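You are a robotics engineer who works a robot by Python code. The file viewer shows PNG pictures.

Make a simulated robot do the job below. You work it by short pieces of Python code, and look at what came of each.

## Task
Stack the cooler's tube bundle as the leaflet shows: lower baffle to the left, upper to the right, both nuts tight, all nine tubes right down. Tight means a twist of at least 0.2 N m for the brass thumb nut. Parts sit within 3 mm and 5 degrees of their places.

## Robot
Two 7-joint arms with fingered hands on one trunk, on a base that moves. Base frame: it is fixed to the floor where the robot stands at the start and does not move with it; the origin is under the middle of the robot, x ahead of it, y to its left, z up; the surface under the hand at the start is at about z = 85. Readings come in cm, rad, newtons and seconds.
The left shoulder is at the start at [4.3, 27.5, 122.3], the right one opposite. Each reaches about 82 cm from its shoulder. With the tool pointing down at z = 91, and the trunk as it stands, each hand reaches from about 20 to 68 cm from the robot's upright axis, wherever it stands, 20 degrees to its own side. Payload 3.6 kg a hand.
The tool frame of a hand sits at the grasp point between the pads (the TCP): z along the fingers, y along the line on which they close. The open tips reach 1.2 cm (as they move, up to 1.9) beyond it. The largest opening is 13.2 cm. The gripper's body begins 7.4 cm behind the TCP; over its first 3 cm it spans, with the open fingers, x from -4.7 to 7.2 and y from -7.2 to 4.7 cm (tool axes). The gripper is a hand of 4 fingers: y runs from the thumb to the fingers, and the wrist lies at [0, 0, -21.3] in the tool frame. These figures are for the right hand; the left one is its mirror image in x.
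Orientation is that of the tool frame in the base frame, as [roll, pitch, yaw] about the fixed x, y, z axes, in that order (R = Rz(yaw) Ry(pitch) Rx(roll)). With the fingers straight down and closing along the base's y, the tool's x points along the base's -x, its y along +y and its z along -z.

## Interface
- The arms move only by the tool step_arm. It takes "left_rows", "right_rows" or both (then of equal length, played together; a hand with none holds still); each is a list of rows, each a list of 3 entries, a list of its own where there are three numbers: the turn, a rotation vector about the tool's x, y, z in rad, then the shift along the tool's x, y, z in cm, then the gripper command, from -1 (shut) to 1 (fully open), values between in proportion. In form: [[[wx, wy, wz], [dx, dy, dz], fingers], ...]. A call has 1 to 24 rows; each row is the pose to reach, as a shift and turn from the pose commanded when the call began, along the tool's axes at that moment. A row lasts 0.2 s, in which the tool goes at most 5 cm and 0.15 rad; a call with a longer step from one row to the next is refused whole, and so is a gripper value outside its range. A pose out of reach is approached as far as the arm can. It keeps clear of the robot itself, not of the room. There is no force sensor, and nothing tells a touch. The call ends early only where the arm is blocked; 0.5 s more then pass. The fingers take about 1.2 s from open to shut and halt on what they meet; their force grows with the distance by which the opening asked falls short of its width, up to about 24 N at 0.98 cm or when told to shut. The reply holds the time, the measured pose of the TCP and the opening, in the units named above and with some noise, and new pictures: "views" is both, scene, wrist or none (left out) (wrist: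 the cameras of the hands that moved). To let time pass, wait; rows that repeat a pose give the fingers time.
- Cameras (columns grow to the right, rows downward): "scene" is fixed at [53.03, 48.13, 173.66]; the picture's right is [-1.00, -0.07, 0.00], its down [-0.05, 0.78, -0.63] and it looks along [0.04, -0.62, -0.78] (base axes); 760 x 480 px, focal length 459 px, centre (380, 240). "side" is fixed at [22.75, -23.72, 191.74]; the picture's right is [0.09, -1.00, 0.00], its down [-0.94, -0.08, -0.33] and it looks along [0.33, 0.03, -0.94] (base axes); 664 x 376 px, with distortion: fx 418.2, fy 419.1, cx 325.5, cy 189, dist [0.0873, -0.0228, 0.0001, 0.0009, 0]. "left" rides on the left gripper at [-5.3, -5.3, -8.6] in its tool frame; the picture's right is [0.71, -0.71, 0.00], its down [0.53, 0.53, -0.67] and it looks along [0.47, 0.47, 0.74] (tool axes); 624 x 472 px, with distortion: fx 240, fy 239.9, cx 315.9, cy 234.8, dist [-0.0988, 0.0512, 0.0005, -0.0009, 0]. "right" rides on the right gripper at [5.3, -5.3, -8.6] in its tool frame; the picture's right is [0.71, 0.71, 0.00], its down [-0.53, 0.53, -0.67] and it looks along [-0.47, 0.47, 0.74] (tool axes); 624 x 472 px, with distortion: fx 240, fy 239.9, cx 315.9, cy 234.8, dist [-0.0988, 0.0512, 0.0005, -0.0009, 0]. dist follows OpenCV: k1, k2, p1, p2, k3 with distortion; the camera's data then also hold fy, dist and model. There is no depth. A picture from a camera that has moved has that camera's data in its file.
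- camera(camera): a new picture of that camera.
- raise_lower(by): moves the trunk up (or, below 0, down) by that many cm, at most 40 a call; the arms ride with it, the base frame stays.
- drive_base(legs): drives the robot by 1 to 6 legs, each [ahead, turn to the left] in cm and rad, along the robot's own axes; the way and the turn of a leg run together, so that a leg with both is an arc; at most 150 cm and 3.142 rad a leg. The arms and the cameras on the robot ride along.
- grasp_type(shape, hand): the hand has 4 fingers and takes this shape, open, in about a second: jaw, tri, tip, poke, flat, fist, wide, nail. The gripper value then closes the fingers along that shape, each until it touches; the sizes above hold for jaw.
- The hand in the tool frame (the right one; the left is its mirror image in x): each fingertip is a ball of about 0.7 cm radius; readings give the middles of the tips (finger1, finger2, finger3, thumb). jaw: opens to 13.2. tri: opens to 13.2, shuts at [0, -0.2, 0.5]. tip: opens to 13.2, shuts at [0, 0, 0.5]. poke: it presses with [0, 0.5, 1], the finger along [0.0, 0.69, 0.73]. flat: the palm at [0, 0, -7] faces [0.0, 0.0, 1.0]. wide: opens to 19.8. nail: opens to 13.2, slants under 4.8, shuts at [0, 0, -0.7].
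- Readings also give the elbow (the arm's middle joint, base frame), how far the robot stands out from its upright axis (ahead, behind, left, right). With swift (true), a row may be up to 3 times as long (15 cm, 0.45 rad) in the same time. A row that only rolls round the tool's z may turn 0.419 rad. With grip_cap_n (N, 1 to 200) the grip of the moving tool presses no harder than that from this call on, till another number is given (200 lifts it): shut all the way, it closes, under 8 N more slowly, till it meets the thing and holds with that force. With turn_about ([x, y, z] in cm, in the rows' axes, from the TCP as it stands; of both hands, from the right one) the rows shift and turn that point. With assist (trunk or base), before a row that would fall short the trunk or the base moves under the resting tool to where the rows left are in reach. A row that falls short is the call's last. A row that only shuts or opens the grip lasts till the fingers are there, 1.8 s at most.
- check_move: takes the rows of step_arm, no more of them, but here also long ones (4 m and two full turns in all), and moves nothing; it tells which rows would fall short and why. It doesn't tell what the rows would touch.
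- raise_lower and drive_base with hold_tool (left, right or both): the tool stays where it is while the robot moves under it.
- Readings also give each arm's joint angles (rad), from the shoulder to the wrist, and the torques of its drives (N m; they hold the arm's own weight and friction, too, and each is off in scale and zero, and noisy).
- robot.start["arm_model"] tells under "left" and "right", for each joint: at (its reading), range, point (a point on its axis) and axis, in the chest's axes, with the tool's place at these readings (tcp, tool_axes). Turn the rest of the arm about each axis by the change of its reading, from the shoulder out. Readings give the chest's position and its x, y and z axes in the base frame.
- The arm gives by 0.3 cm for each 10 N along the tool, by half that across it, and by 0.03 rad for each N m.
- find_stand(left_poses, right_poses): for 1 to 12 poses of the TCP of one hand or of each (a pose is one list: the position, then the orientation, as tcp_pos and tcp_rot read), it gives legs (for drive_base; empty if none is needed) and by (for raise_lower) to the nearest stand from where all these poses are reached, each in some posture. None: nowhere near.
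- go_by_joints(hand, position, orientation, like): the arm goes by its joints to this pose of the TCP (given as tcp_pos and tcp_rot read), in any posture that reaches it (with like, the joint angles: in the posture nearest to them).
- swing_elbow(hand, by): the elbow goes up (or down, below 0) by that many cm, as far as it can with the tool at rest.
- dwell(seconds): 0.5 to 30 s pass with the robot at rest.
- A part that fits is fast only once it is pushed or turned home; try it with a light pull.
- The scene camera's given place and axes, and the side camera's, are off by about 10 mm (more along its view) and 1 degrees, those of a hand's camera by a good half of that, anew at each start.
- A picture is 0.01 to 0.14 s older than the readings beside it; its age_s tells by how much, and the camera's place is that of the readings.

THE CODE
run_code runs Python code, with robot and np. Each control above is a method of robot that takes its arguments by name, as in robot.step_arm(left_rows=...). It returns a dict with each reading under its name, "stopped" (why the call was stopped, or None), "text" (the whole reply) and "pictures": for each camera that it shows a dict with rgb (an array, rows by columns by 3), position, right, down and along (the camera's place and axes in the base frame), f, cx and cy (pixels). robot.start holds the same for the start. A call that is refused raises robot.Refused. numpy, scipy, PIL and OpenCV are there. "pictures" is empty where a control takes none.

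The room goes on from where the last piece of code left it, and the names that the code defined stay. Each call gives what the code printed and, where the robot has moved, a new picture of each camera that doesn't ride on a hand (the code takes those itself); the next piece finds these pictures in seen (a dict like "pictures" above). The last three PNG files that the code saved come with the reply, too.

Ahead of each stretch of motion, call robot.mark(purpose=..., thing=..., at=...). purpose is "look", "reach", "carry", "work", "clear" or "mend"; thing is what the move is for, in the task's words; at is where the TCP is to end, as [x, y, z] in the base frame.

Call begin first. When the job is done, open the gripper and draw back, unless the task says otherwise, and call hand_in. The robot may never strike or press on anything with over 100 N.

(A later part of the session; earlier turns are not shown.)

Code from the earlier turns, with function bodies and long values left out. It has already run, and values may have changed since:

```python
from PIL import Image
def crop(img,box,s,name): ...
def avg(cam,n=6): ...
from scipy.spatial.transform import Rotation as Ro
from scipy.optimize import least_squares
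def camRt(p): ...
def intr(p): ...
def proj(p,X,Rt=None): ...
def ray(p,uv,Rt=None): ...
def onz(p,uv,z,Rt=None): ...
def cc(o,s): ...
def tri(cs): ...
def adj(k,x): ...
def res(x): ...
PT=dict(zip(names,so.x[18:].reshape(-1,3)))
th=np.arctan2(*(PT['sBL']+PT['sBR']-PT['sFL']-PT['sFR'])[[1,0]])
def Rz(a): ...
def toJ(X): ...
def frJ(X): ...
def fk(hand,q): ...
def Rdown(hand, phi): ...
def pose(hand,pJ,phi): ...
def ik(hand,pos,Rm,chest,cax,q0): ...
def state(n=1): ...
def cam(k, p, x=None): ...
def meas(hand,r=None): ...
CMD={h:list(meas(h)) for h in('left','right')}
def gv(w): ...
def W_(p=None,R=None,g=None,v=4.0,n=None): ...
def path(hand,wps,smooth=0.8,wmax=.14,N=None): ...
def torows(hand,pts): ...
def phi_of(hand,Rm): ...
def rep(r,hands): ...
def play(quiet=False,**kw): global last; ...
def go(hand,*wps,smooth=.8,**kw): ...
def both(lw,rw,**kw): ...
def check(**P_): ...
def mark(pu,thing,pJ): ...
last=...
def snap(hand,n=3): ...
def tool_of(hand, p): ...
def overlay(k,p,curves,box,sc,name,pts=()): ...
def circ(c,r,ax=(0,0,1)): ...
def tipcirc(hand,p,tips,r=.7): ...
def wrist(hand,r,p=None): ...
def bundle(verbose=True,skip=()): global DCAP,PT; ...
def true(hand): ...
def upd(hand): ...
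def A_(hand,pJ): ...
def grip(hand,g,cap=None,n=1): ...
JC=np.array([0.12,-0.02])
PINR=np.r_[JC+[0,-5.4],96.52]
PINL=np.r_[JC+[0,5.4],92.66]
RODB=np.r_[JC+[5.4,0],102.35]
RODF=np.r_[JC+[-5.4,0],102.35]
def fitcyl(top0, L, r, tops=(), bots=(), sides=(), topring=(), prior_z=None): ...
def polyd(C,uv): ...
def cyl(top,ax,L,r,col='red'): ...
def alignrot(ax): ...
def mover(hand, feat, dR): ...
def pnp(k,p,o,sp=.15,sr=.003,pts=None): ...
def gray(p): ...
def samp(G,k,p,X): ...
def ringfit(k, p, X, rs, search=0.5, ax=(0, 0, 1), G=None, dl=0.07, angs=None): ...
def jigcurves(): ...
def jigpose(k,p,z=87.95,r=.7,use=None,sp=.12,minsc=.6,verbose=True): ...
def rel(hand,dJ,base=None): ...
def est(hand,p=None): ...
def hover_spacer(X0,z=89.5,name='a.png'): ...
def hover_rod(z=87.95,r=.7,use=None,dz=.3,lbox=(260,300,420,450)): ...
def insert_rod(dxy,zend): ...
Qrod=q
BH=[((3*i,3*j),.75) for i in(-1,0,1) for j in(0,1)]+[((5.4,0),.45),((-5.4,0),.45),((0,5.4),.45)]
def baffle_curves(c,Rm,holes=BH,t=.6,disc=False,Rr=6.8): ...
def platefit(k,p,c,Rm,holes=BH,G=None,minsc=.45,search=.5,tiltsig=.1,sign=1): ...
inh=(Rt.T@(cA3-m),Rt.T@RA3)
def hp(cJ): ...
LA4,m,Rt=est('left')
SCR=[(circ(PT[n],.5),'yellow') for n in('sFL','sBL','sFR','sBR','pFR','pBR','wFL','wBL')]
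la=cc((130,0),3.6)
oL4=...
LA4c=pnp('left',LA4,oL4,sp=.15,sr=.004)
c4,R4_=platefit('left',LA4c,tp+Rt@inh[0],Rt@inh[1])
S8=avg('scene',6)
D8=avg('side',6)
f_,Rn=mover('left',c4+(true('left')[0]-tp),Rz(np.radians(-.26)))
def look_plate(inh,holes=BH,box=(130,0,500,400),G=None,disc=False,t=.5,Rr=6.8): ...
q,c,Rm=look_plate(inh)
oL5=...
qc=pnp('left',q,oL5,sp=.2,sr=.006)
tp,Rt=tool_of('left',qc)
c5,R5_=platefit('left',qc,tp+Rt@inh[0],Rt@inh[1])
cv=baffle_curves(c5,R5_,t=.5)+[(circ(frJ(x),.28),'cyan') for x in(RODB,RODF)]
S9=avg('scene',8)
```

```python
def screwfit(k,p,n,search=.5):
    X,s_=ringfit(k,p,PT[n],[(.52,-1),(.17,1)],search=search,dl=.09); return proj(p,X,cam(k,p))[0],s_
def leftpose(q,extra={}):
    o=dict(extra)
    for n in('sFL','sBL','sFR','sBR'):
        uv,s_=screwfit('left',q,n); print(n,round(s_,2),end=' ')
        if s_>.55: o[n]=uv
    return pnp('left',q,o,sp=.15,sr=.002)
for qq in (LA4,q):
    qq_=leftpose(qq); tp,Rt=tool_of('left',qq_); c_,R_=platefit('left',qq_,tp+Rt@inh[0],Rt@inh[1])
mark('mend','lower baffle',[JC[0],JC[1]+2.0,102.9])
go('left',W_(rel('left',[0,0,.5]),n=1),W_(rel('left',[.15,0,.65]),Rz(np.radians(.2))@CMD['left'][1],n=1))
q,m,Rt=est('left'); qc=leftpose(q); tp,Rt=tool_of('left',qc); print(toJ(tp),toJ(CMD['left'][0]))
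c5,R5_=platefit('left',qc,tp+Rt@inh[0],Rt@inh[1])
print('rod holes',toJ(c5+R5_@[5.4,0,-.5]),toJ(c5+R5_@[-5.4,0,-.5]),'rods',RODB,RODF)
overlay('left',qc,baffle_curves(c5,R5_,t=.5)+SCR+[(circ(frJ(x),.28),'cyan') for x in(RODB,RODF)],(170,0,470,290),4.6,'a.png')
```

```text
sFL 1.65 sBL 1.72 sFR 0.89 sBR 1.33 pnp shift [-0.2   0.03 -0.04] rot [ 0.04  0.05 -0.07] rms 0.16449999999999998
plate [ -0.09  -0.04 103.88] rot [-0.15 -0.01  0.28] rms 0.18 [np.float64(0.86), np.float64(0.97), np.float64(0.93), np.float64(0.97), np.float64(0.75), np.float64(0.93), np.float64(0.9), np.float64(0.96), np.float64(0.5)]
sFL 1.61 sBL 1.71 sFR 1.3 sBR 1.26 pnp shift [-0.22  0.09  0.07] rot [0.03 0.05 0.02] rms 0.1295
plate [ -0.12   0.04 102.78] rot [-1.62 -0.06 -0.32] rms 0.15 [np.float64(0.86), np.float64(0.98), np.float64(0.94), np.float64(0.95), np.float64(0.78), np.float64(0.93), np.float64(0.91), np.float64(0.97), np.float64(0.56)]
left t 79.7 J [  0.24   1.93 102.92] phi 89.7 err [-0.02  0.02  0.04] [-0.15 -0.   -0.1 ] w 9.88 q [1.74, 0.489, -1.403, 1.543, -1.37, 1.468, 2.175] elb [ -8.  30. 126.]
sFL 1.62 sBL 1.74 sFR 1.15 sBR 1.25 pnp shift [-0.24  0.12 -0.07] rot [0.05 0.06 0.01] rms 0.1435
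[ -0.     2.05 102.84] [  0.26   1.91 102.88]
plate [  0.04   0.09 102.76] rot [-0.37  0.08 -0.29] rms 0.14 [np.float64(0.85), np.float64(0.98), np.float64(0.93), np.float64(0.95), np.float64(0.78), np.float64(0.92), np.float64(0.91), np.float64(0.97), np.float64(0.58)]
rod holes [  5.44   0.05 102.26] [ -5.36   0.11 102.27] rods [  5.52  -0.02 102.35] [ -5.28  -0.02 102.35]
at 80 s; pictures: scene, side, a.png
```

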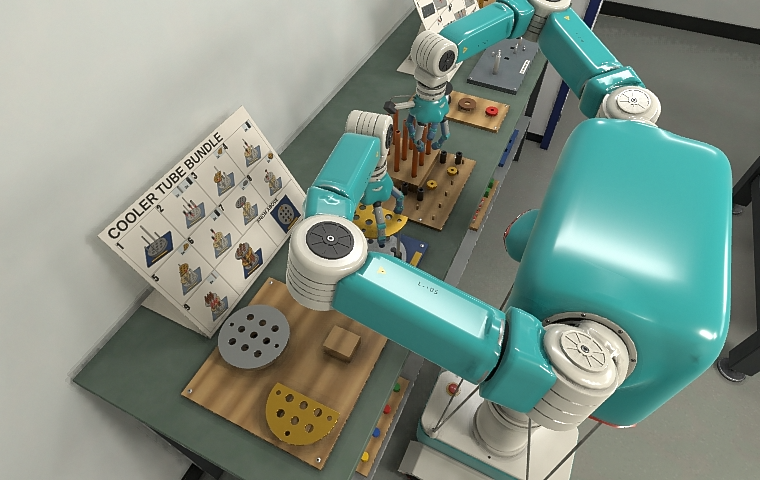

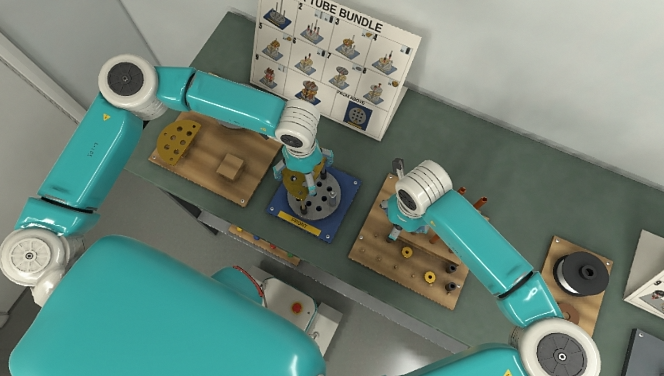

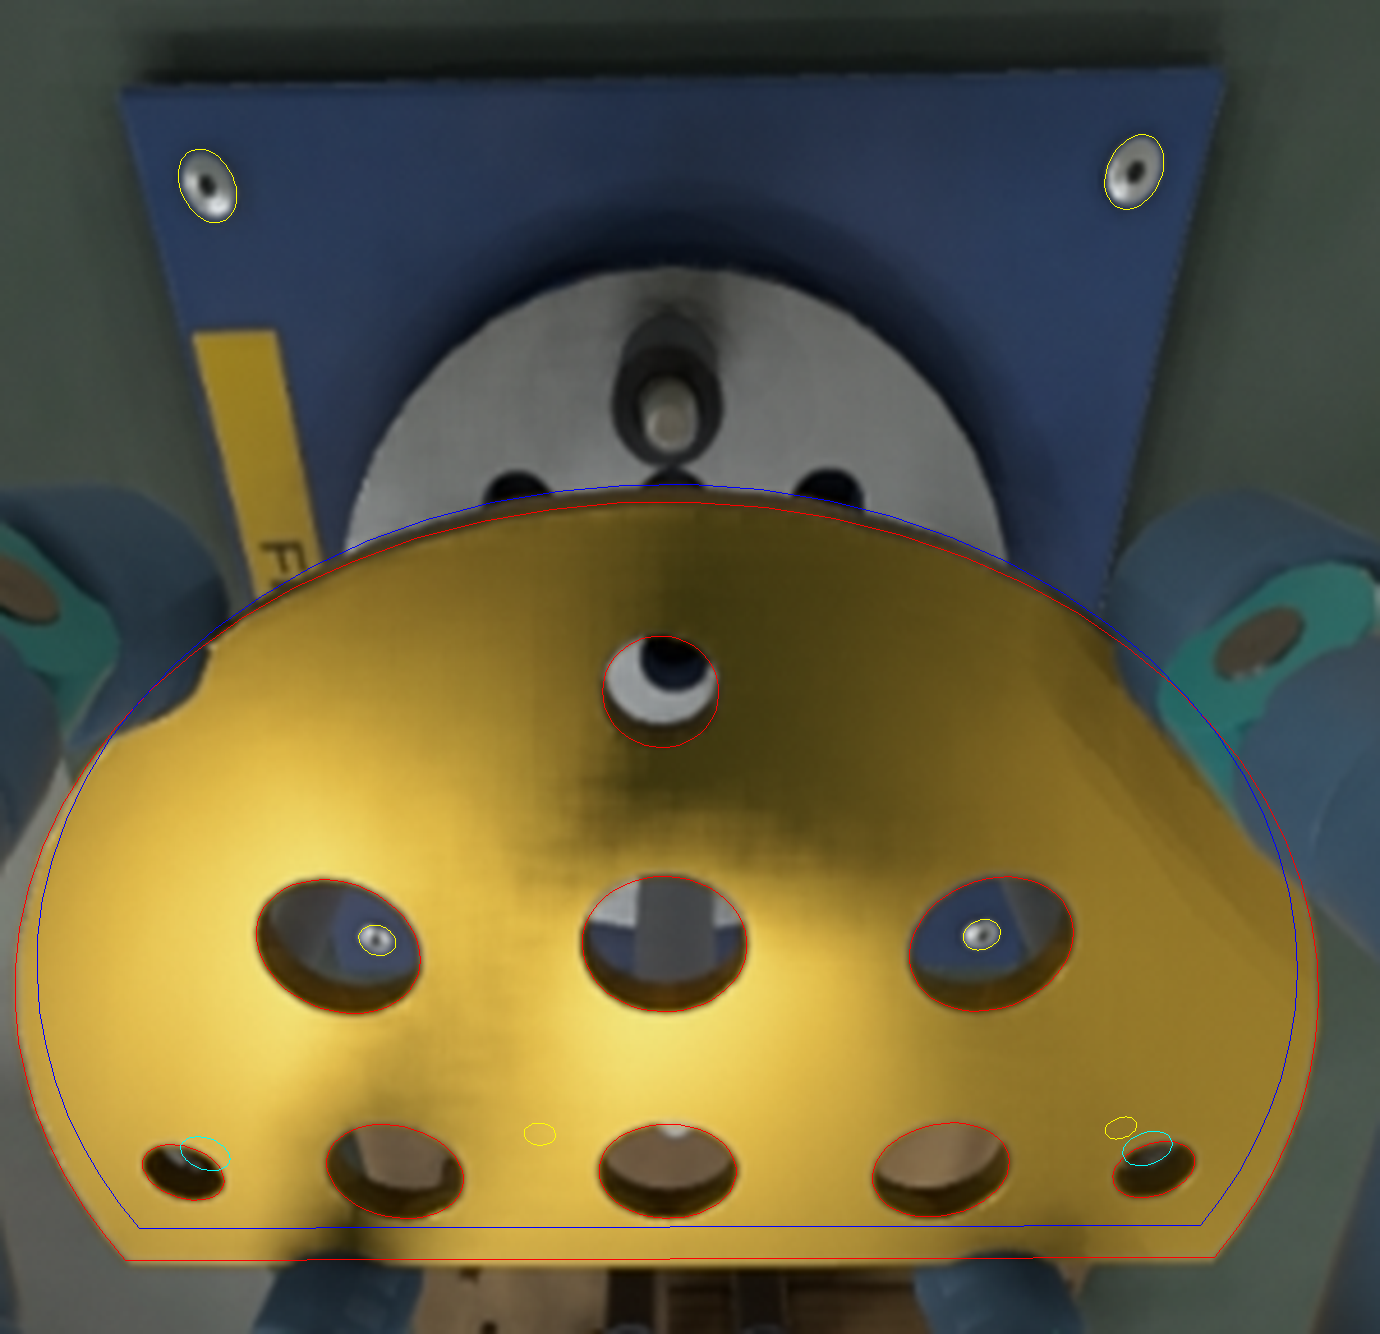

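```python
def holezoom(qc,c,Rm,t=.5,name='a.png',rr=.3):
    sheet=Image.new('RGB',(1400,600))
    for i,(sx,rod) in enumerate(((-5.4,RODF),(5.4,RODB))):
        uv=proj(qc,c+Rm@[sx,0,0],cam('left',qc))[0]; x0,y0=int(uv[0])-17,int(uv[1])-16
        q2=dict(qc); q2['rgb']=np.clip(255*(qc['rgb']/255.)**.55,0,255).astype(np.uint8)
        overlay('left',q2,[(circ(c+Rm@[sx,0,0],.45,Rm[:,2]),'red'),(circ(c+Rm@[sx,0,-t],.45,Rm[:,2]),'blue'),(circ(frJ(rod),rr),'cyan'),(circ(frJ(rod)-[0,0,.1],.4),'lime')],(x0,y0,x0+35,y0+30),20,'/tmp/h.png')
        sheet.paste(Image.open('/tmp/h.png'),(700*i,0))
    sheet.save(name)
qc['rgb']=avg('left',8)['rgb']
holezoom(qc,c5,R5_)
crop(Qrod['rgb'],(305,340,365,390),16,'b.png')
```

```text
at 80 s; pictures: h.png, a.png, b.png
```

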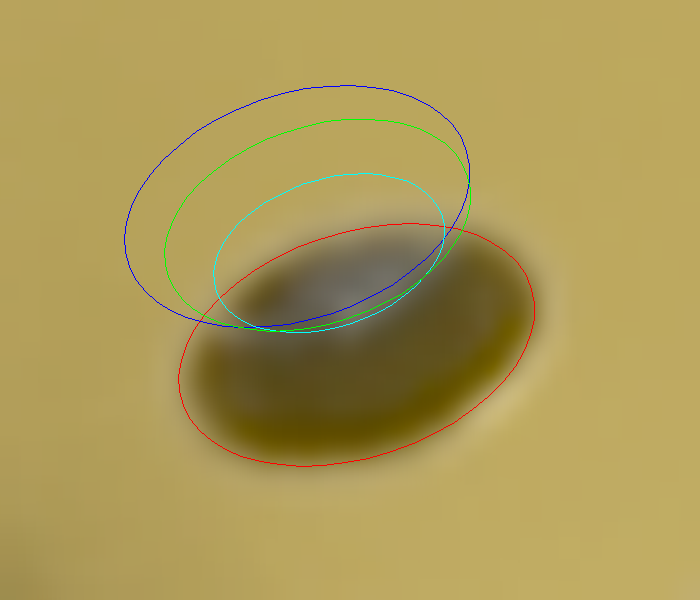

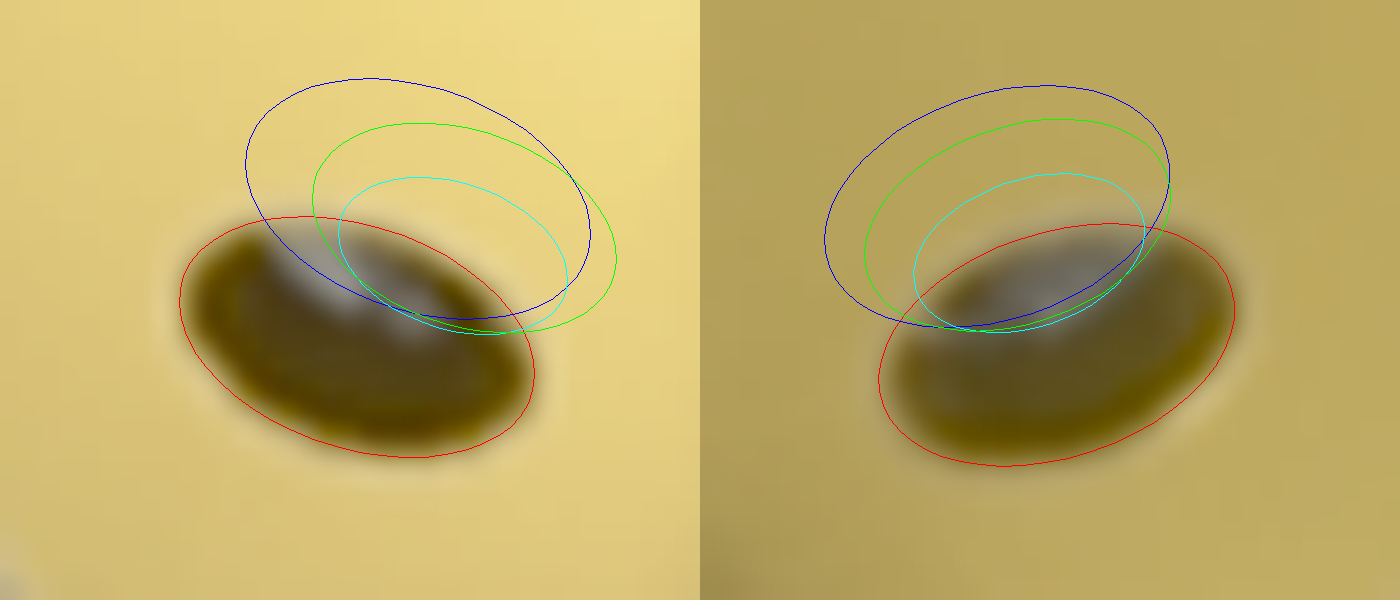

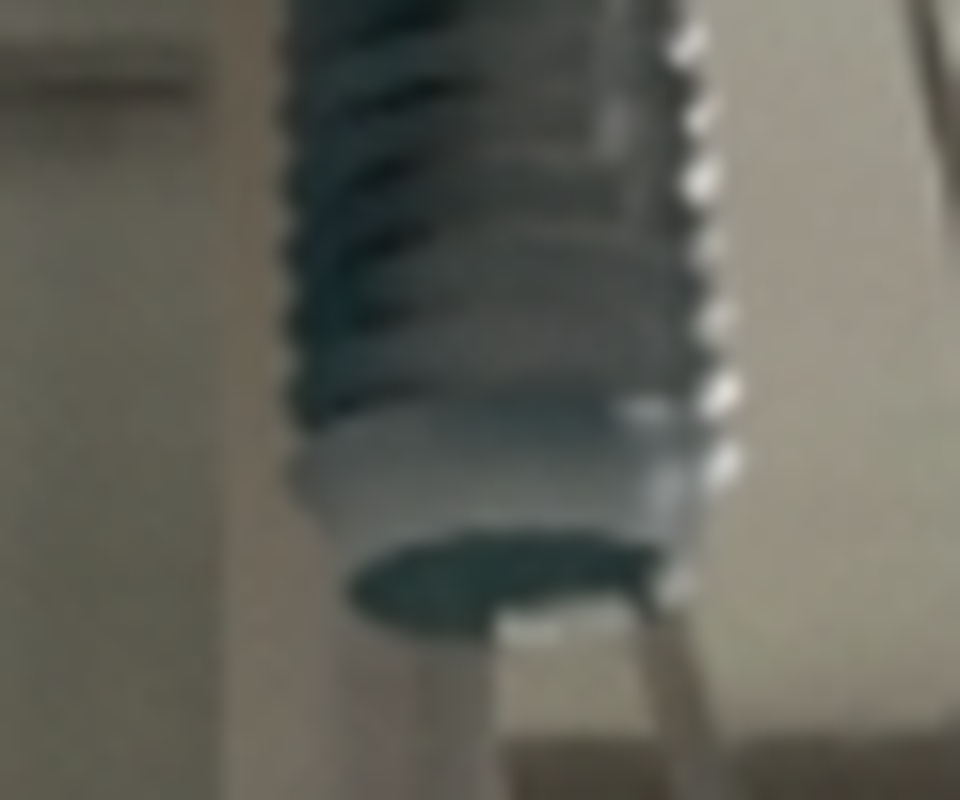

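```python
mark('carry','lower baffle',[JC[0],JC[1]+2.0,91.8])
go('left',W_(rel('left',[.06,-.08,0]),Rz(np.radians(.2))@CMD['left'][1],n=1),W_(rel('left',[.06,-.08,-.8]),v=.3))
q,m,Rt=est('left'); qc=leftpose(q); tp,Rt=tool_of('left',qc); print(toJ(tp),toJ(CMD['left'][0]),last['left_joint torques'])
c5,R5_=platefit('left',qc,tp+Rt@inh[0],Rt@inh[1]); print('in hand',Rt.T@(c5-tp))
overlay('left',qc,baffle_curves(c5,R5_,t=.5)+SCR+[(circ(frJ(x),.28),'cyan') for x in(RODB,RODF)],(170,0,470,290),4.6,'a.png')
```

```text
left t 81.4 J [  0.37   1.86 102.4 ] phi 90.2 err [0.05 0.03 0.32] [-0.03 -0.05  0.21] w 9.89 q [1.731, 0.483, -1.41, 1.539, -1.377, 1.459, 2.182] elb [ -8.  30. 126.]
sFL 1.62 sBL 1.75 sFR 1.19 sBR 1.26 pnp shift [-0.25  0.12 -0.1 ] rot [ 0.06  0.06 -0.01] rms 0.11549999999999999
[  0.04   1.98 102.16] [  0.32   1.83 102.08] [16.25, 3.4, 9.65, -1.09, 0.16, 0.08, -0.03]
plate [  0.1   -0.01 102.06] rot [-0.52  0.11  0.2 ] rms 0.18 [np.float64(0.83), np.float64(0.98), np.float64(0.94), np.float64(0.94), np.float64(0.77), np.float64(0.93), np.float64(0.51), np.float64(0.74), np.float64(0.62)]
in hand [1.45 1.36 0.11]
at 81 s; pictures: scene, side, a.png
```

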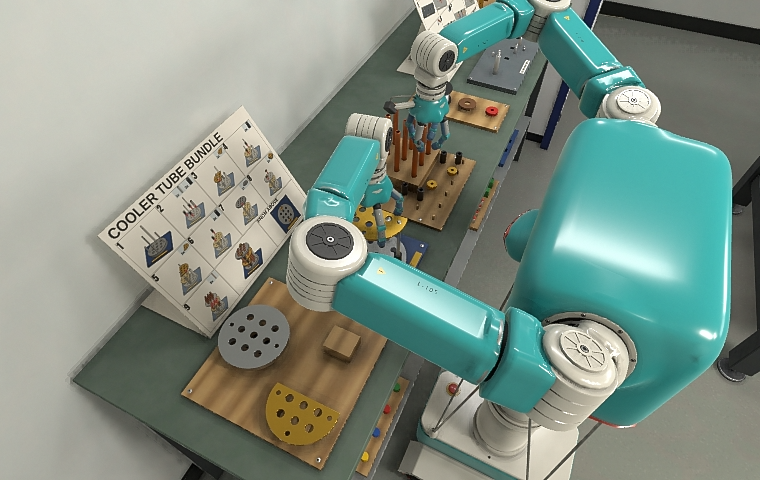

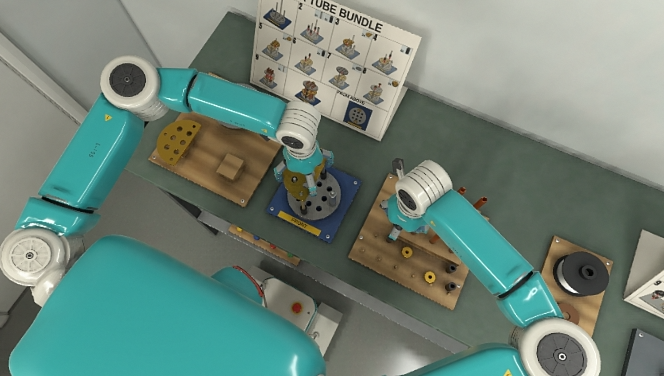

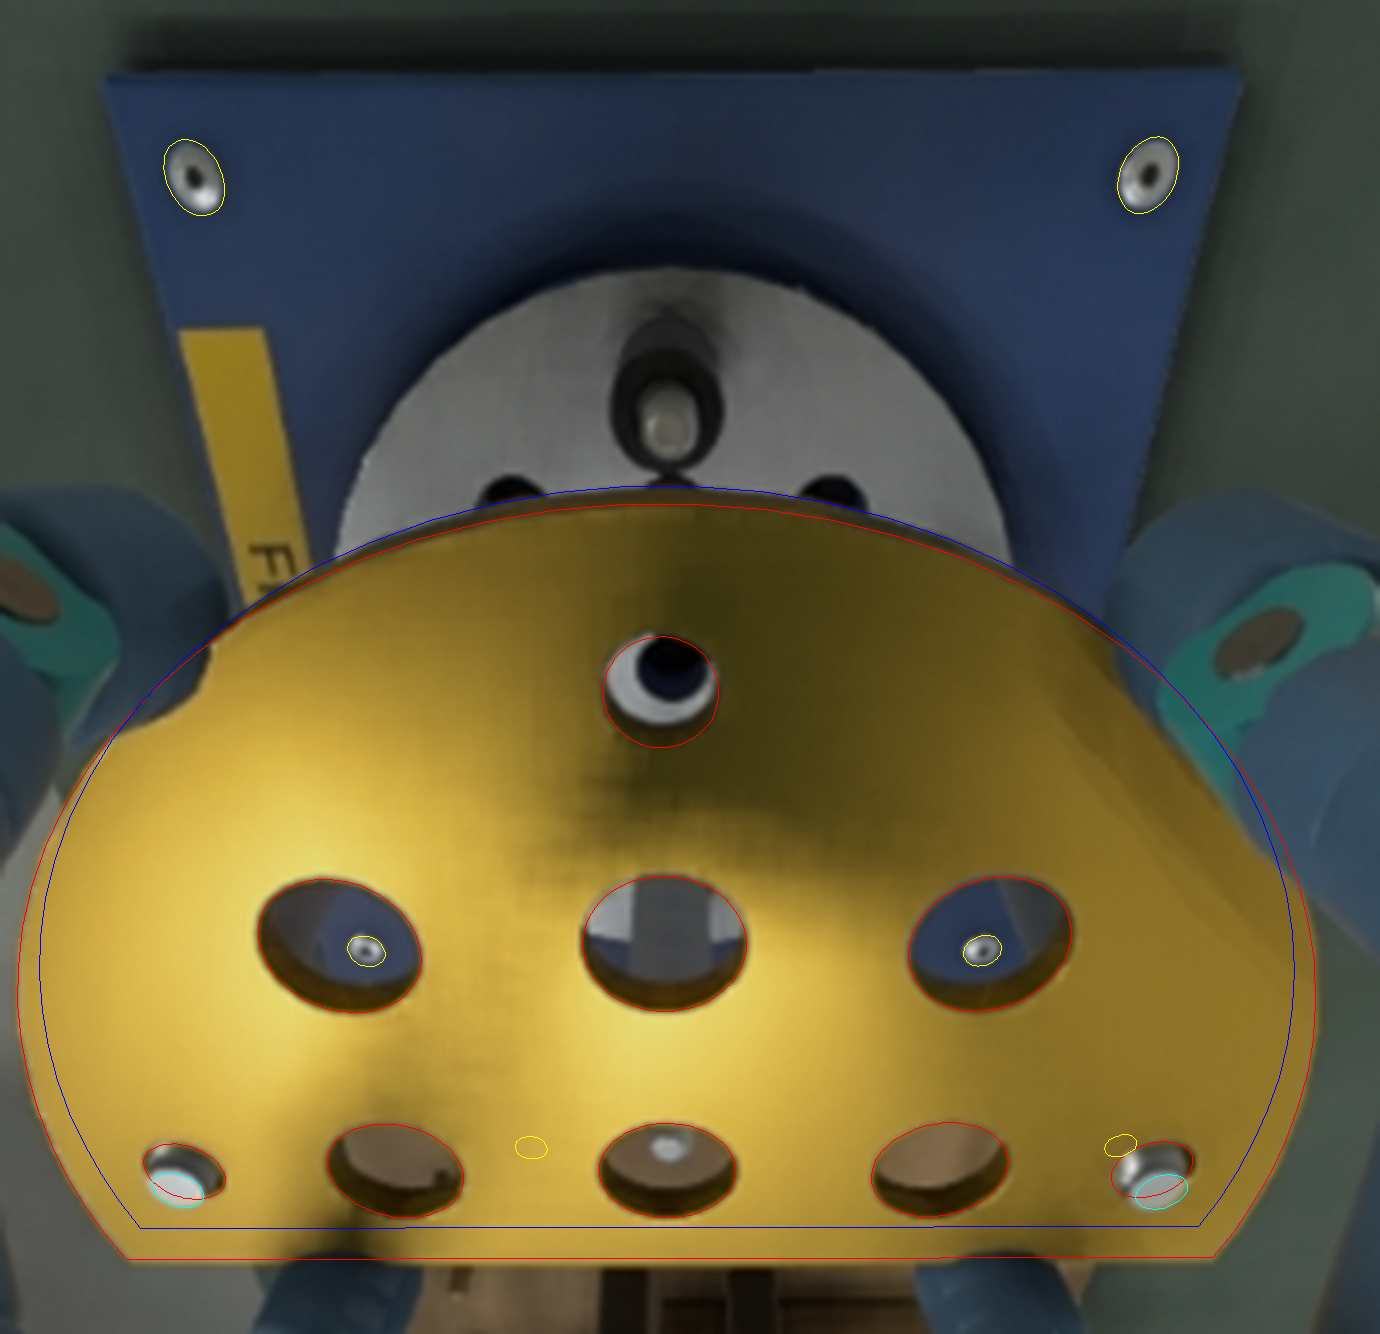

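```python
Rn=Ro.from_rotvec(Rz(th)@np.radians([.35,0,0])).as_matrix()@CMD['left'][1]
go('left',W_(rel('left',[0,0,-2]),Rn,v=1),W_(rel('left',[0,0,-8.2]),v=1.8),W_(rel('left',[0,0,-9.45]),v=.4))
def lookL(inh,holes=BH,t=.5,G=None,disc=False,Rr=6.8,box=(130,0,500,400),**kw):
    q,m,Rt=est('left'); qc=leftpose(q); tp,Rt=tool_of('left',qc); print(toJ(tp),toJ(CMD['left'][0]),last['left_joint torques'])
    c,Rm=platefit('left',qc,tp+Rt@inh[0],Rt@inh[1],holes=holes,G=G(qc) if G else None,**kw); print('in hand',Rt.T@(c-tp))
    print('rod holes',toJ(c+Rm@[5.4,0,-t]),toJ(c+Rm@[-5.4,0,-t]),'rods',RODB,RODF)
    overlay('left',qc,baffle_curves(c,Rm,holes=holes,t=t,disc=disc,Rr=Rr)+SCR+[(circ(frJ(x),.28),'cyan') for x in(RODB,RODF,PINL,PINR)],box,3.4,'a.png'); return qc,c,Rm
qc,c5,R5_=lookL(inh)
```

```text
left t 83.9 J [ 0.33  1.27 95.32] phi 90.1 err [ 0.01 -0.56  2.69] [ 0.97 -0.34  0.09] w 9.96 q [1.639, 0.403, -1.494, 1.492, -1.48, 1.379, 2.187] elb [ -7.  28. 122.]
sFL 1.38 sBL 1.58 sFR 0.03 sBR 0.02 pnp shift [-0.17  0.03  0.81] rot [ 0.01  0.03 -0.03] rms 0.0455
[ 0.12  1.48 95.21] [ 0.32  1.83 92.63] [-4.69, -1.08, -13.73, 1.75, 0.16, -0.86, 0.08]
plate [ 0.18 -0.03 94.89] rot [ 1.45 -0.3   0.14] rms 0.0 [np.float64(0.03), np.float64(0.01), np.float64(0.03), np.float64(0.13), np.float64(0.01), np.float64(-0.01), np.float64(0.0), np.float64(0.0), np.float64(0.69)]
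in hand [1.1  1.03 0.3 ]
rod holes [ 5.58 -0.   94.41] [-5.22 -0.03 94.36] rods [  5.52  -0.02 102.35] [ -5.28  -0.02 102.35]
at 84 s; pictures: scene, side, a.png
```

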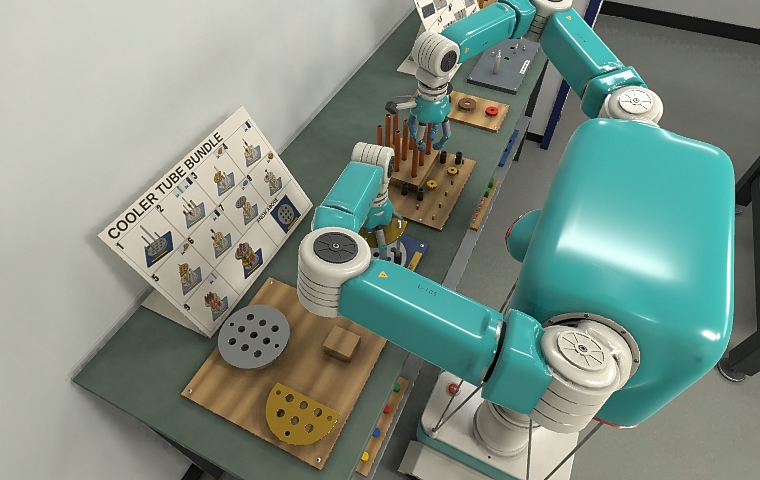

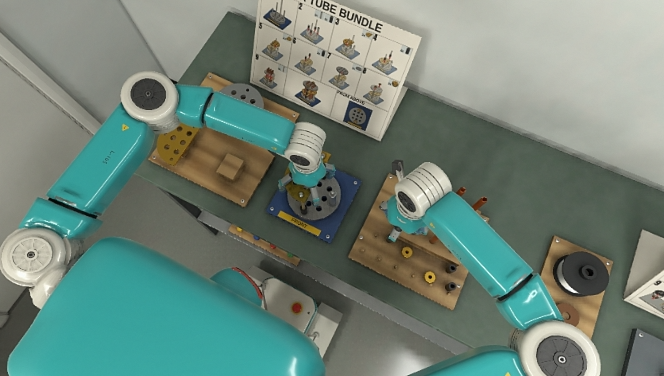

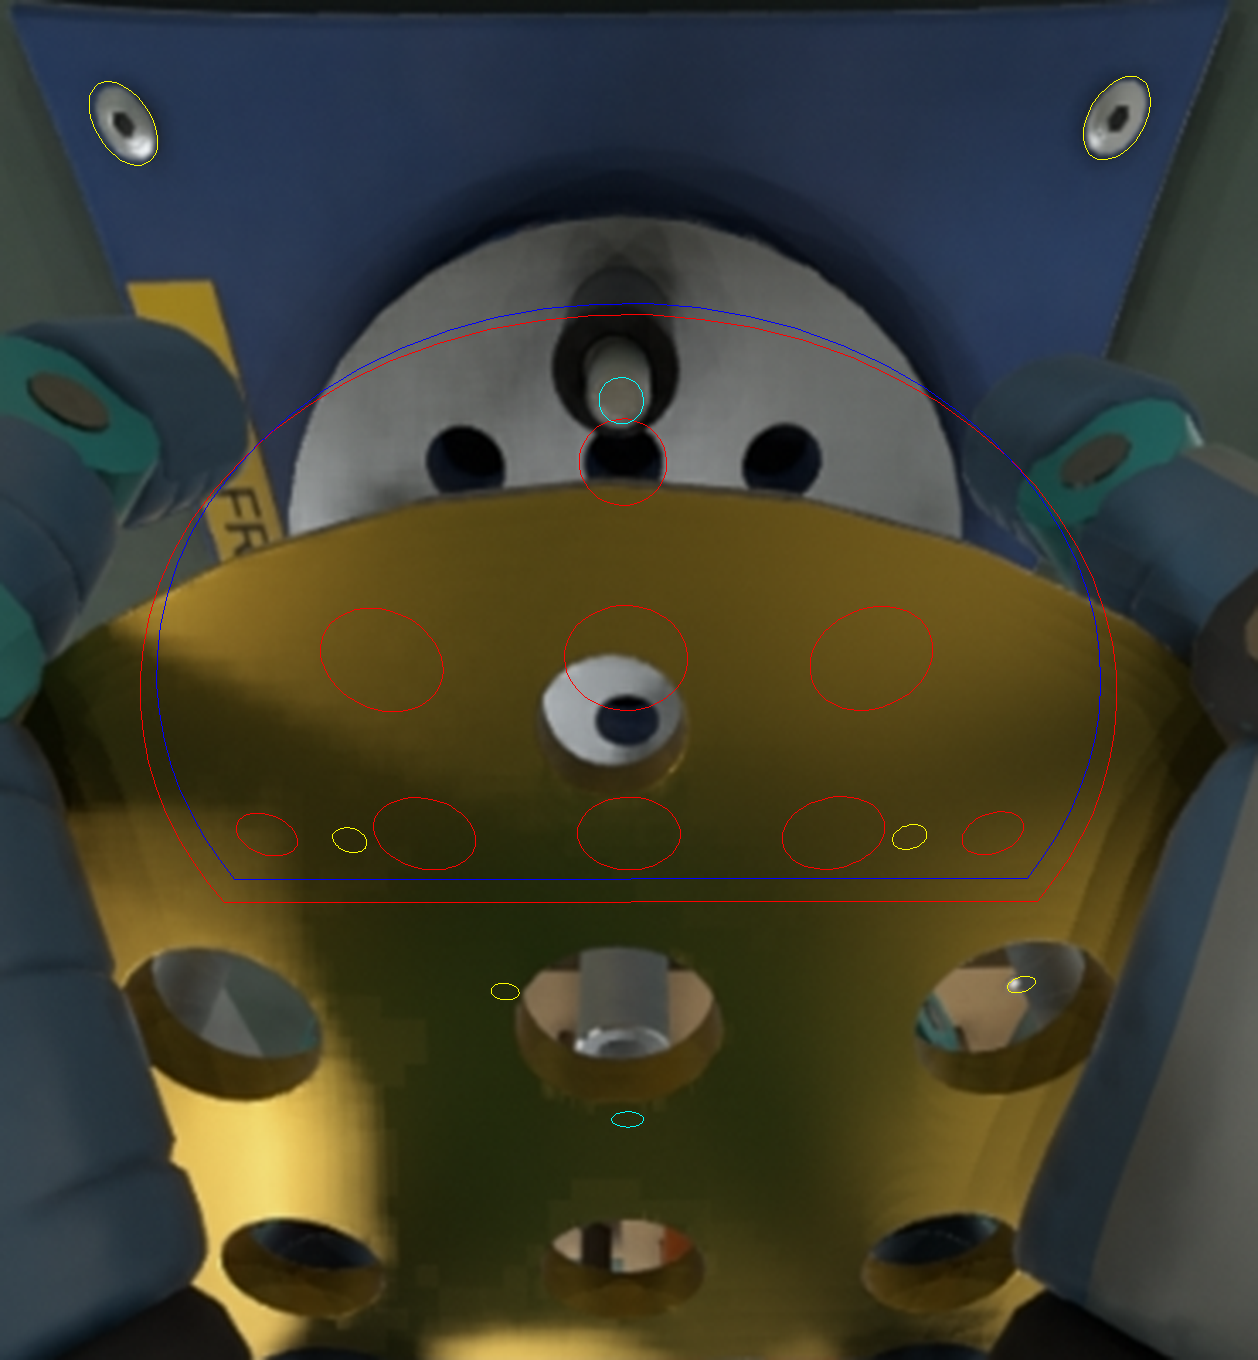

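```python
lb=cc((130,0),3.4)
q0_,m,Rt=est('left'); tpr,Rtr=true('left'); print(toJ(tpr),last['left_fingertips'],last['left_gripper_width'])
Xh=np.array([[0,5.4,0],[-3,3,0],[0,3,0],[3,3,0],[-3,0,0],[0,0,0],[3,0,0]]); Uh=np.array([lb(613,727),lb(220,1025),lb(619,1025),lb(1018,1017),lb(303,1265),lb(623,1268),lb(945,1262)])
f=lambda x:(proj(qc,frJ([.12,0,100.5])+x[:3]+Xh@(Ro.from_rotvec(x[3:]).as_matrix()@Rz(th)).T,cam('left',qc))-Uh).ravel()
so=least_squares(f,np.zeros(6)); cj=frJ([.12,0,100.5])+so.x[:3]; Rj=Ro.from_rotvec(so.x[3:]).as_matrix()@Rz(th)
print(toJ(cj),np.degrees(so.x[3:]@Rz(th)),so.fun.round(1))
overlay('left',qc,baffle_curves(cj,Rj,t=.5)+SCR,(0,0,624,472),2.2,'a.png')
S10=avg('scene',6); D10=avg('side',6)
overlay('scene',S10,baffle_curves(cj,Rj,t=.5)+jigcurves(),(340,180,430,270),11,'b.png')
overlay('side',D10,baffle_curves(cj,Rj,t=.5)+jigcurves(),(270,140,360,230),11,'c.png')
```

```text
[ 0.27  1.23 95.26] [[-6.4, -0.02, 0.42], [0.0, 5.31, 0.46], [5.18, -0.06, 0.68], [-0.04, -5.87, 0.49]] 9.96
[  0.16   0.08 100.83] [-13.66   0.22   0.12] [-0.1 -0.9  0.3  0.1 -0.1  0.5 -0.2  0.7  0.1  0.2  0.2 -0.1 -0.3 -0.4]
at 84 s; pictures: a.png, b.png, c.png
```

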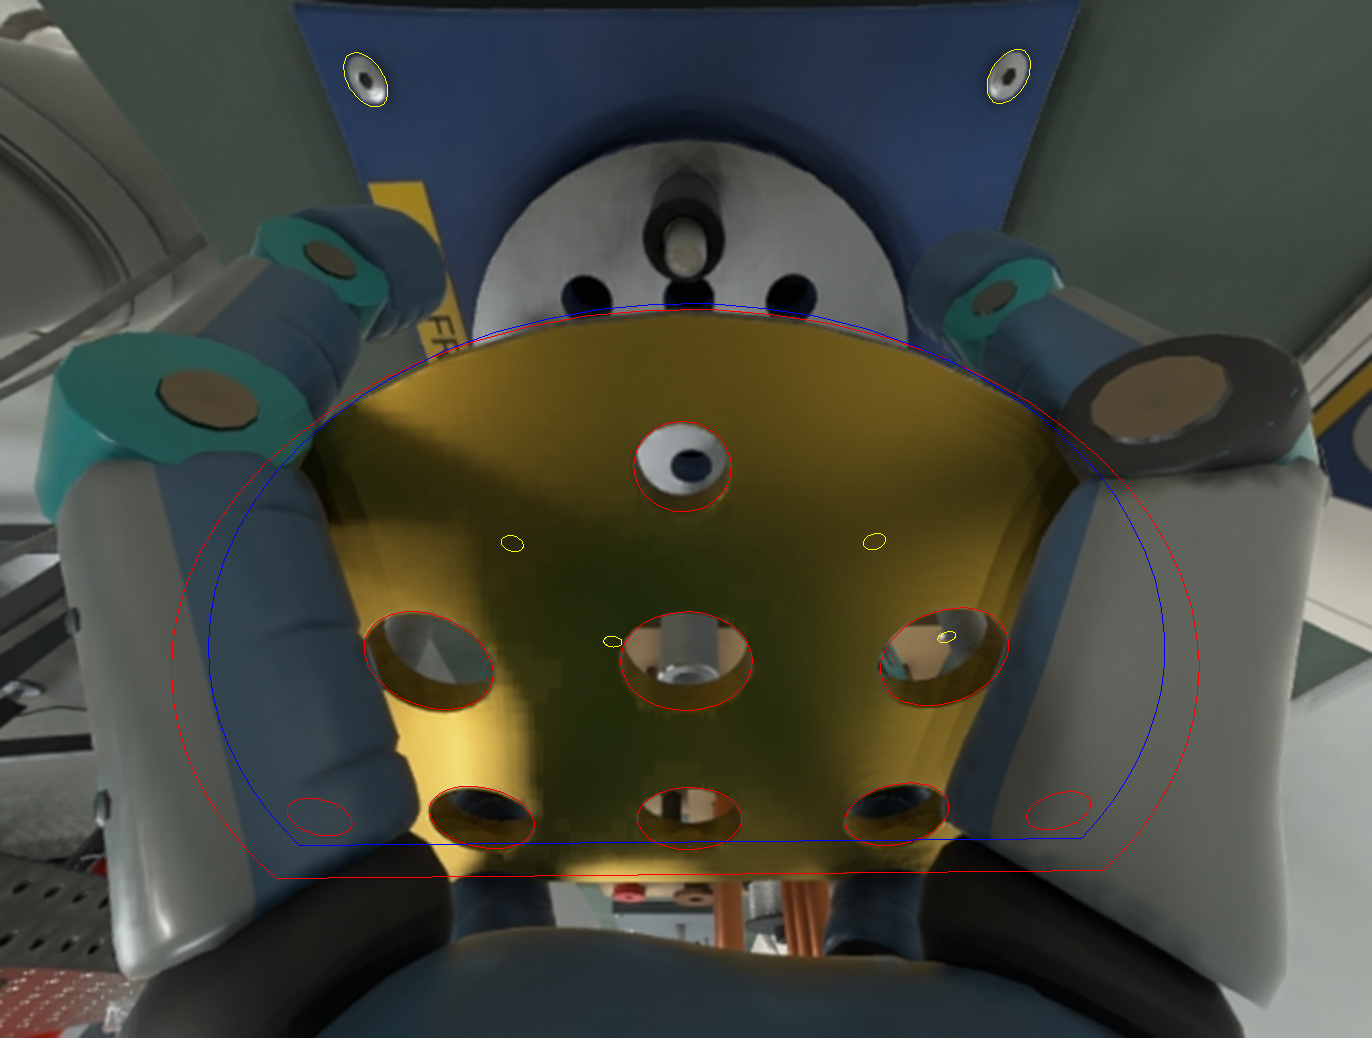

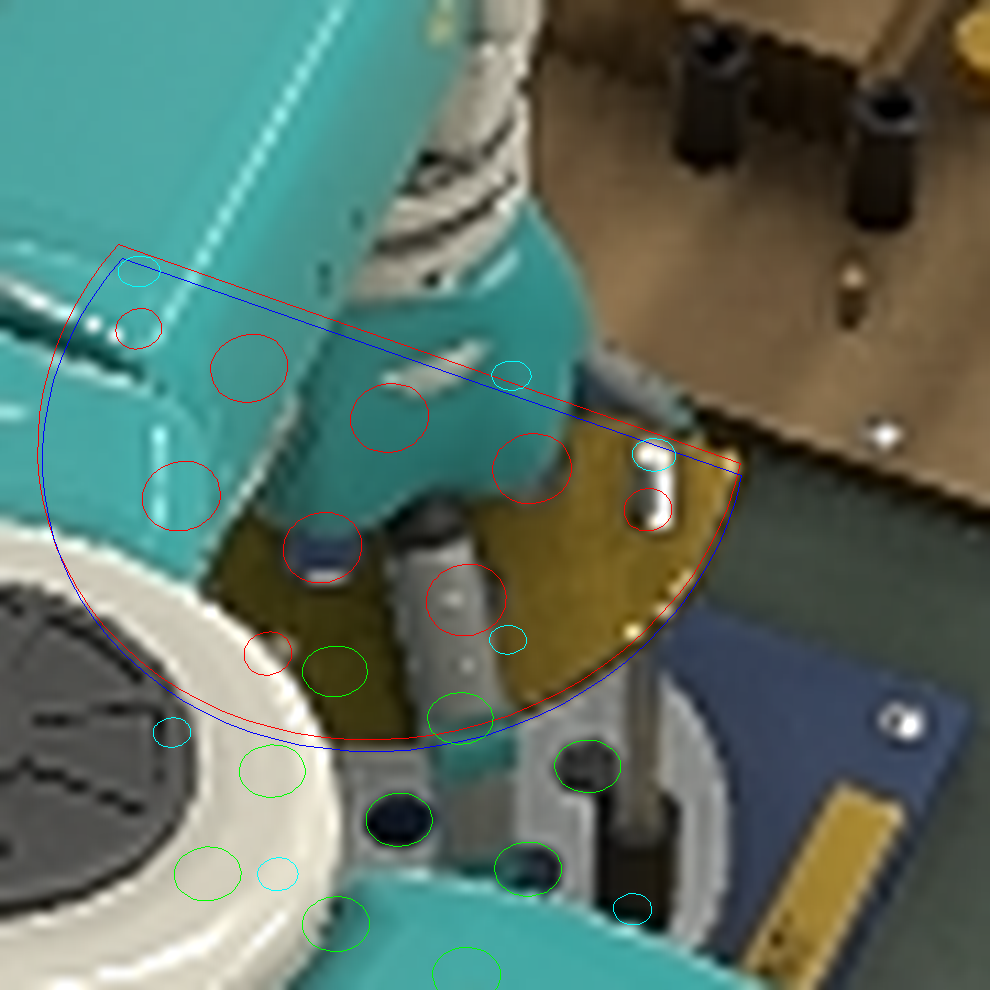

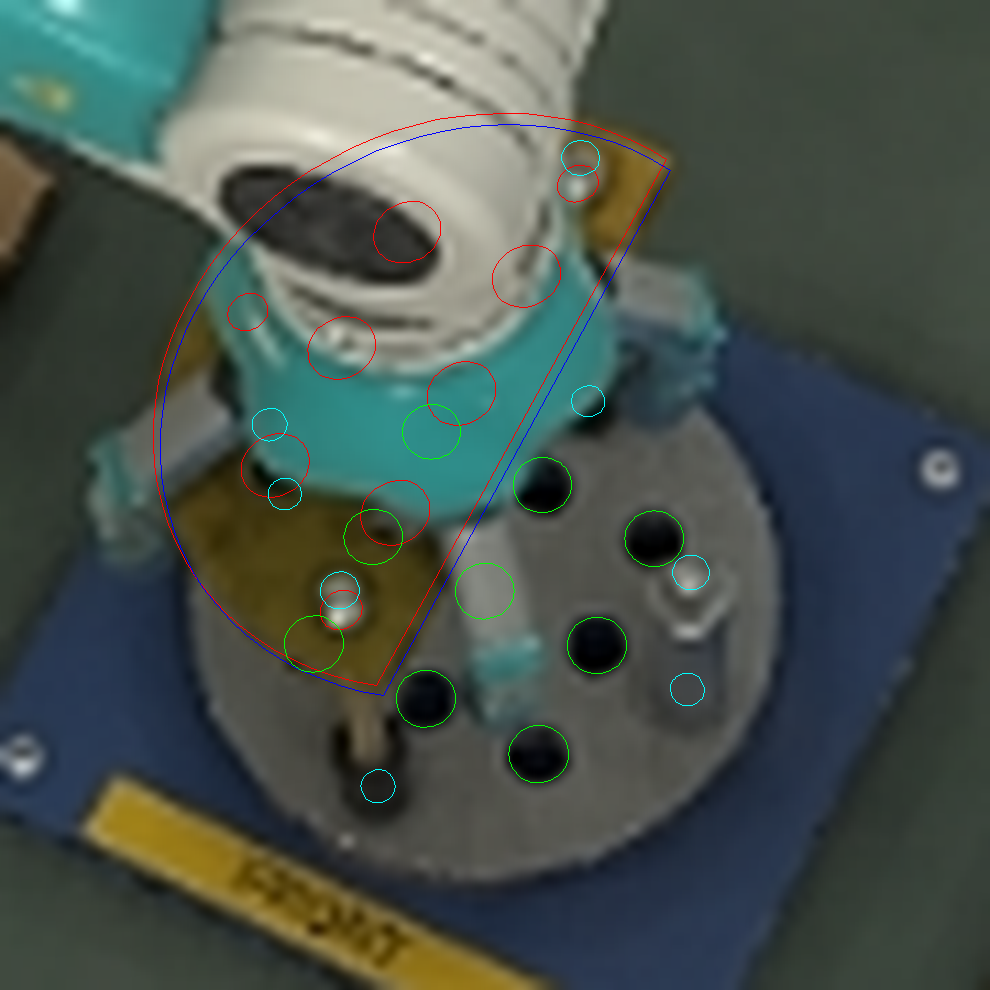

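```python
mark('mend','lower baffle',[JC[0],JC[1]+2.0,100])
go('left',W_(rel('left',[0,0,3.0]),v=1.2),W_(rel('left',[0,0,3.8]),None,gv(10.0),n=2))
q,m,Rt=est('left'); qc=leftpose(q); tp,Rt=tool_of('left',qc); print(toJ(tp),toJ(CMD['left'][0]),last['left_joint torques'],last['left_fingertips'])
overlay('left',qc,baffle_curves(cj,Rj,t=.5)+SCR,(0,0,624,472),2.2,'a.png')
```

```text
left t 85.8 J [ 0.25  1.75 96.56] phi 90.3 err [-0.07 -0.08  0.13] [ 0.15 -0.09  0.33] w 9.71 q [1.653, 0.44, -1.477, 1.534, -1.463, 1.384, 2.199] elb [ -7.  29. 123.]
sFL 1.63 sBL 1.78 sFR 0.23 sBR 0.2 pnp shift [-0.25  0.16 -0.07] rot [ 0.01  0.03 -0.02] rms 0.0315
[ 0.05  1.96 96.48] [ 0.32  1.83 96.43] [15.65, 2.64, 9.18, -0.78, 0.09, 0.0, -0.06] [[-5.87, 0.03, 0.46], [0.02, 5.22, 0.5], [5.18, -0.06, 0.68], [-0.04, -5.87, 0.49]]
at 86 s; pictures: scene, side, a.png
```

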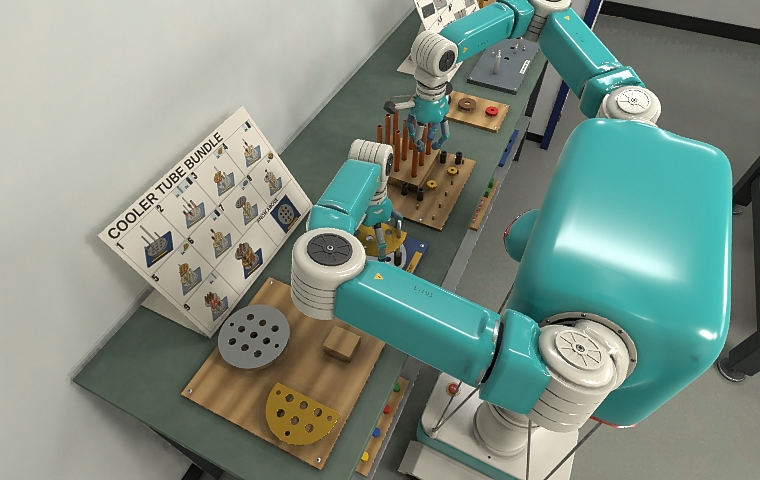

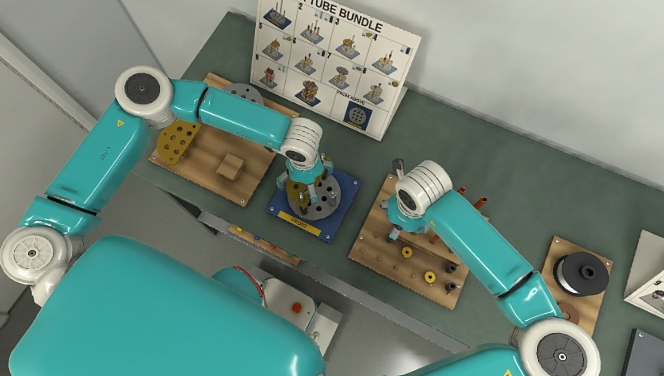

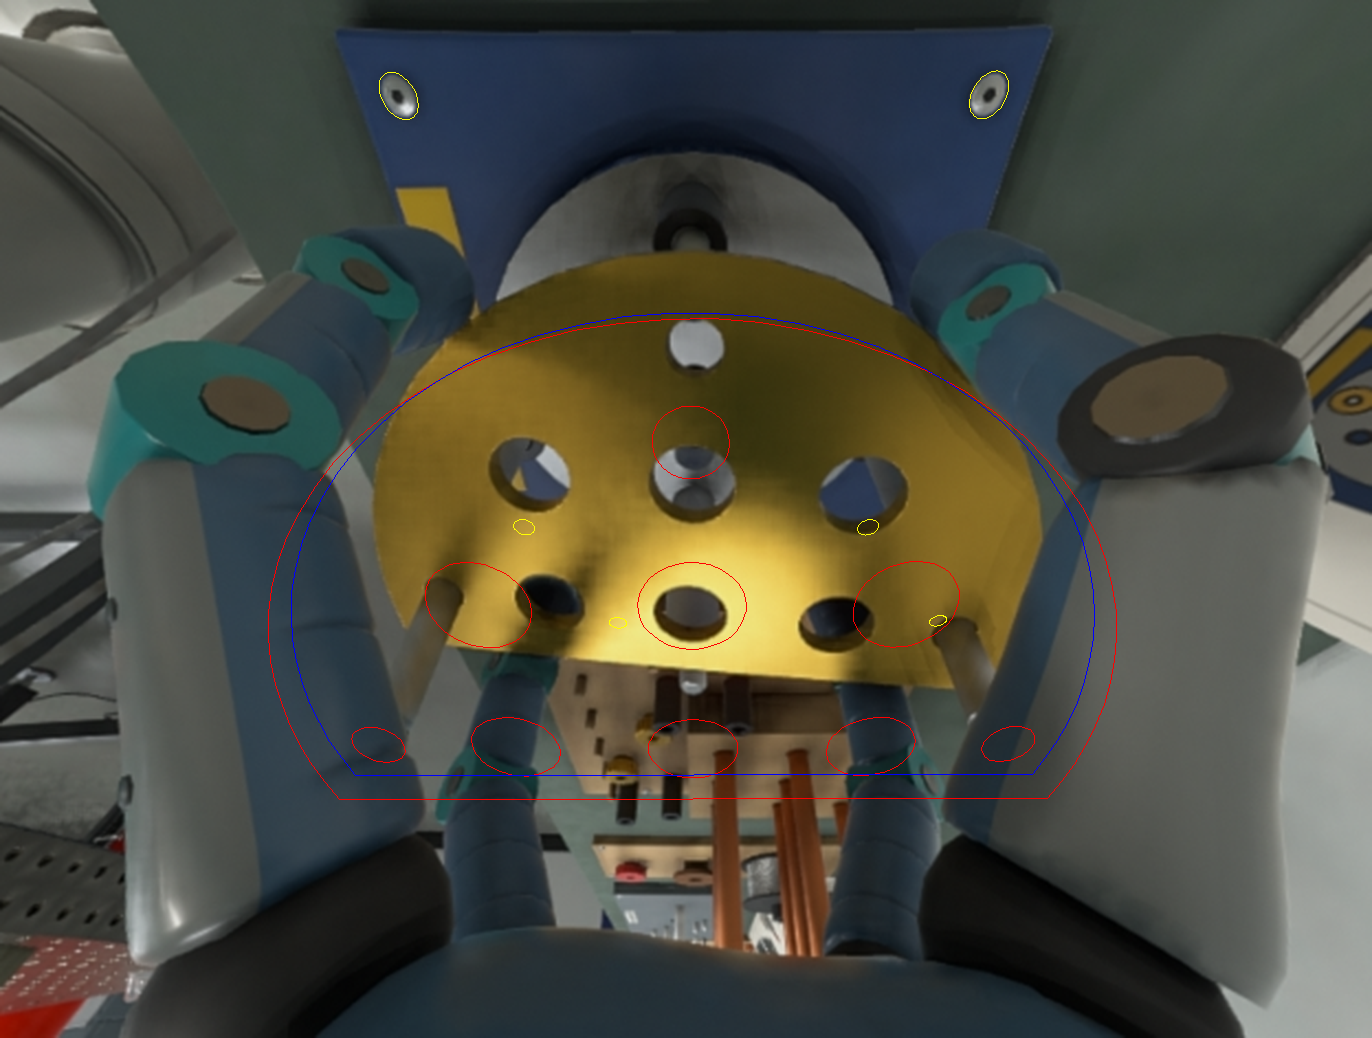

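```python
lc=cc((0,0),2.2)
Uh=np.array([lc(696,348),lc(530,474),lc(692,483),lc(863,494),lc(549,601),lc(690,613),lc(836,624)])
f=lambda x:(proj(qc,frJ([.12,0,98])+x[:3]+Xh@(Ro.from_rotvec(x[3:]).as_matrix()@Rz(th)).T,cam('left',qc))-Uh).ravel()
so=least_squares(f,np.zeros(6)); cj=frJ([.12,0,98])+so.x[:3]; Rj=Ro.from_rotvec(so.x[3:]).as_matrix()@Rz(th)
print(toJ(cj),np.degrees(so.x[3:]@Rz(th)),so.fun.round(1))
for nme,x in dict(rodB=[5.4,0,0],rodF=[-5.4,0,0],nearB=[3.9,5.6,0],nearF=[-3.9,5.6,0],farB=[3.6,-1.6,0],farF=[-3.6,-1.6,0],pin=[0,5.4,0]).items(): print(nme,toJ(cj+Rj@x))
print([toJ(tp+Rt@np.array(t)) for t in last['left_fingertips']])
```

```text
[ 0.06  0.03 97.9 ] [-11.28  -5.11  -0.84] [-0.1 -0.5 -0.  -0.   0.3  0.3 -0.2  0.3  0.2  0.1 -0.  -0.  -0.2 -0.1]
rodB [ 5.44 -0.   98.39]
rodF [-5.32  0.06 97.42]
nearB [ 4.07  5.5  97.16]
nearF [-3.69  5.54 96.46]
farB [ 3.61 -1.56 98.54]
farF [-3.56 -1.52 97.89]
pin [ 0.19  5.32 96.85]
[array([-4.13,  6.08, 96.06]), array([-3.62, -1.76, 95.97]), array([ 3.76, -1.65, 95.77]), array([ 4.16,  6.15, 96.01])]
at 86 s; pictures: none, as the robot has not moved
```

```python
def follow(dz,c,Rm,v=.6):
    go('left',W_(rel('left',[0,0,dz]),v=v))
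    q,m,Rt=est('left'); qc=leftpose(q); tp,Rt=tool_of('left',qc); print(toJ(tp),toJ(CMD['left'][0]),last['left_joint torques'],last['left_fingertips'])
    overlay('left',qc,baffle_curves(c+[0,0,dz],Rm,t=.5)+SCR,(100,0,530,420),3,'a.png'); return qc
qc=follow(-2.0,cj,Rj)
```

```text
left t 87.3 J [ 0.22  1.83 94.57] phi 90.3 err [-0.1   0.    0.14] [ 0.15 -0.09  0.33] w 9.59 q [1.623, 0.424, -1.499, 1.525, -1.492, 1.356, 2.199] elb [ -7.  29. 122.]
sFL 1.64 sBL 1.81 sFR 1.19 sBR 1.4 pnp shift [-0.23  0.14 -0.08] rot [ 0.11  0.06 -0.08] rms 0.182
[ 0.05  1.97 94.44] [ 0.32  1.83 94.43] [14.98, 3.53, 8.25, -0.12, 0.06, -0.2, 0.03] [[-5.79, -0.05, 0.55], [0.02, 5.22, 0.5], [5.18, -0.06, 0.68], [-0.07, -5.81, 0.44]]
at 87 s; pictures: scene, side, a.png
```

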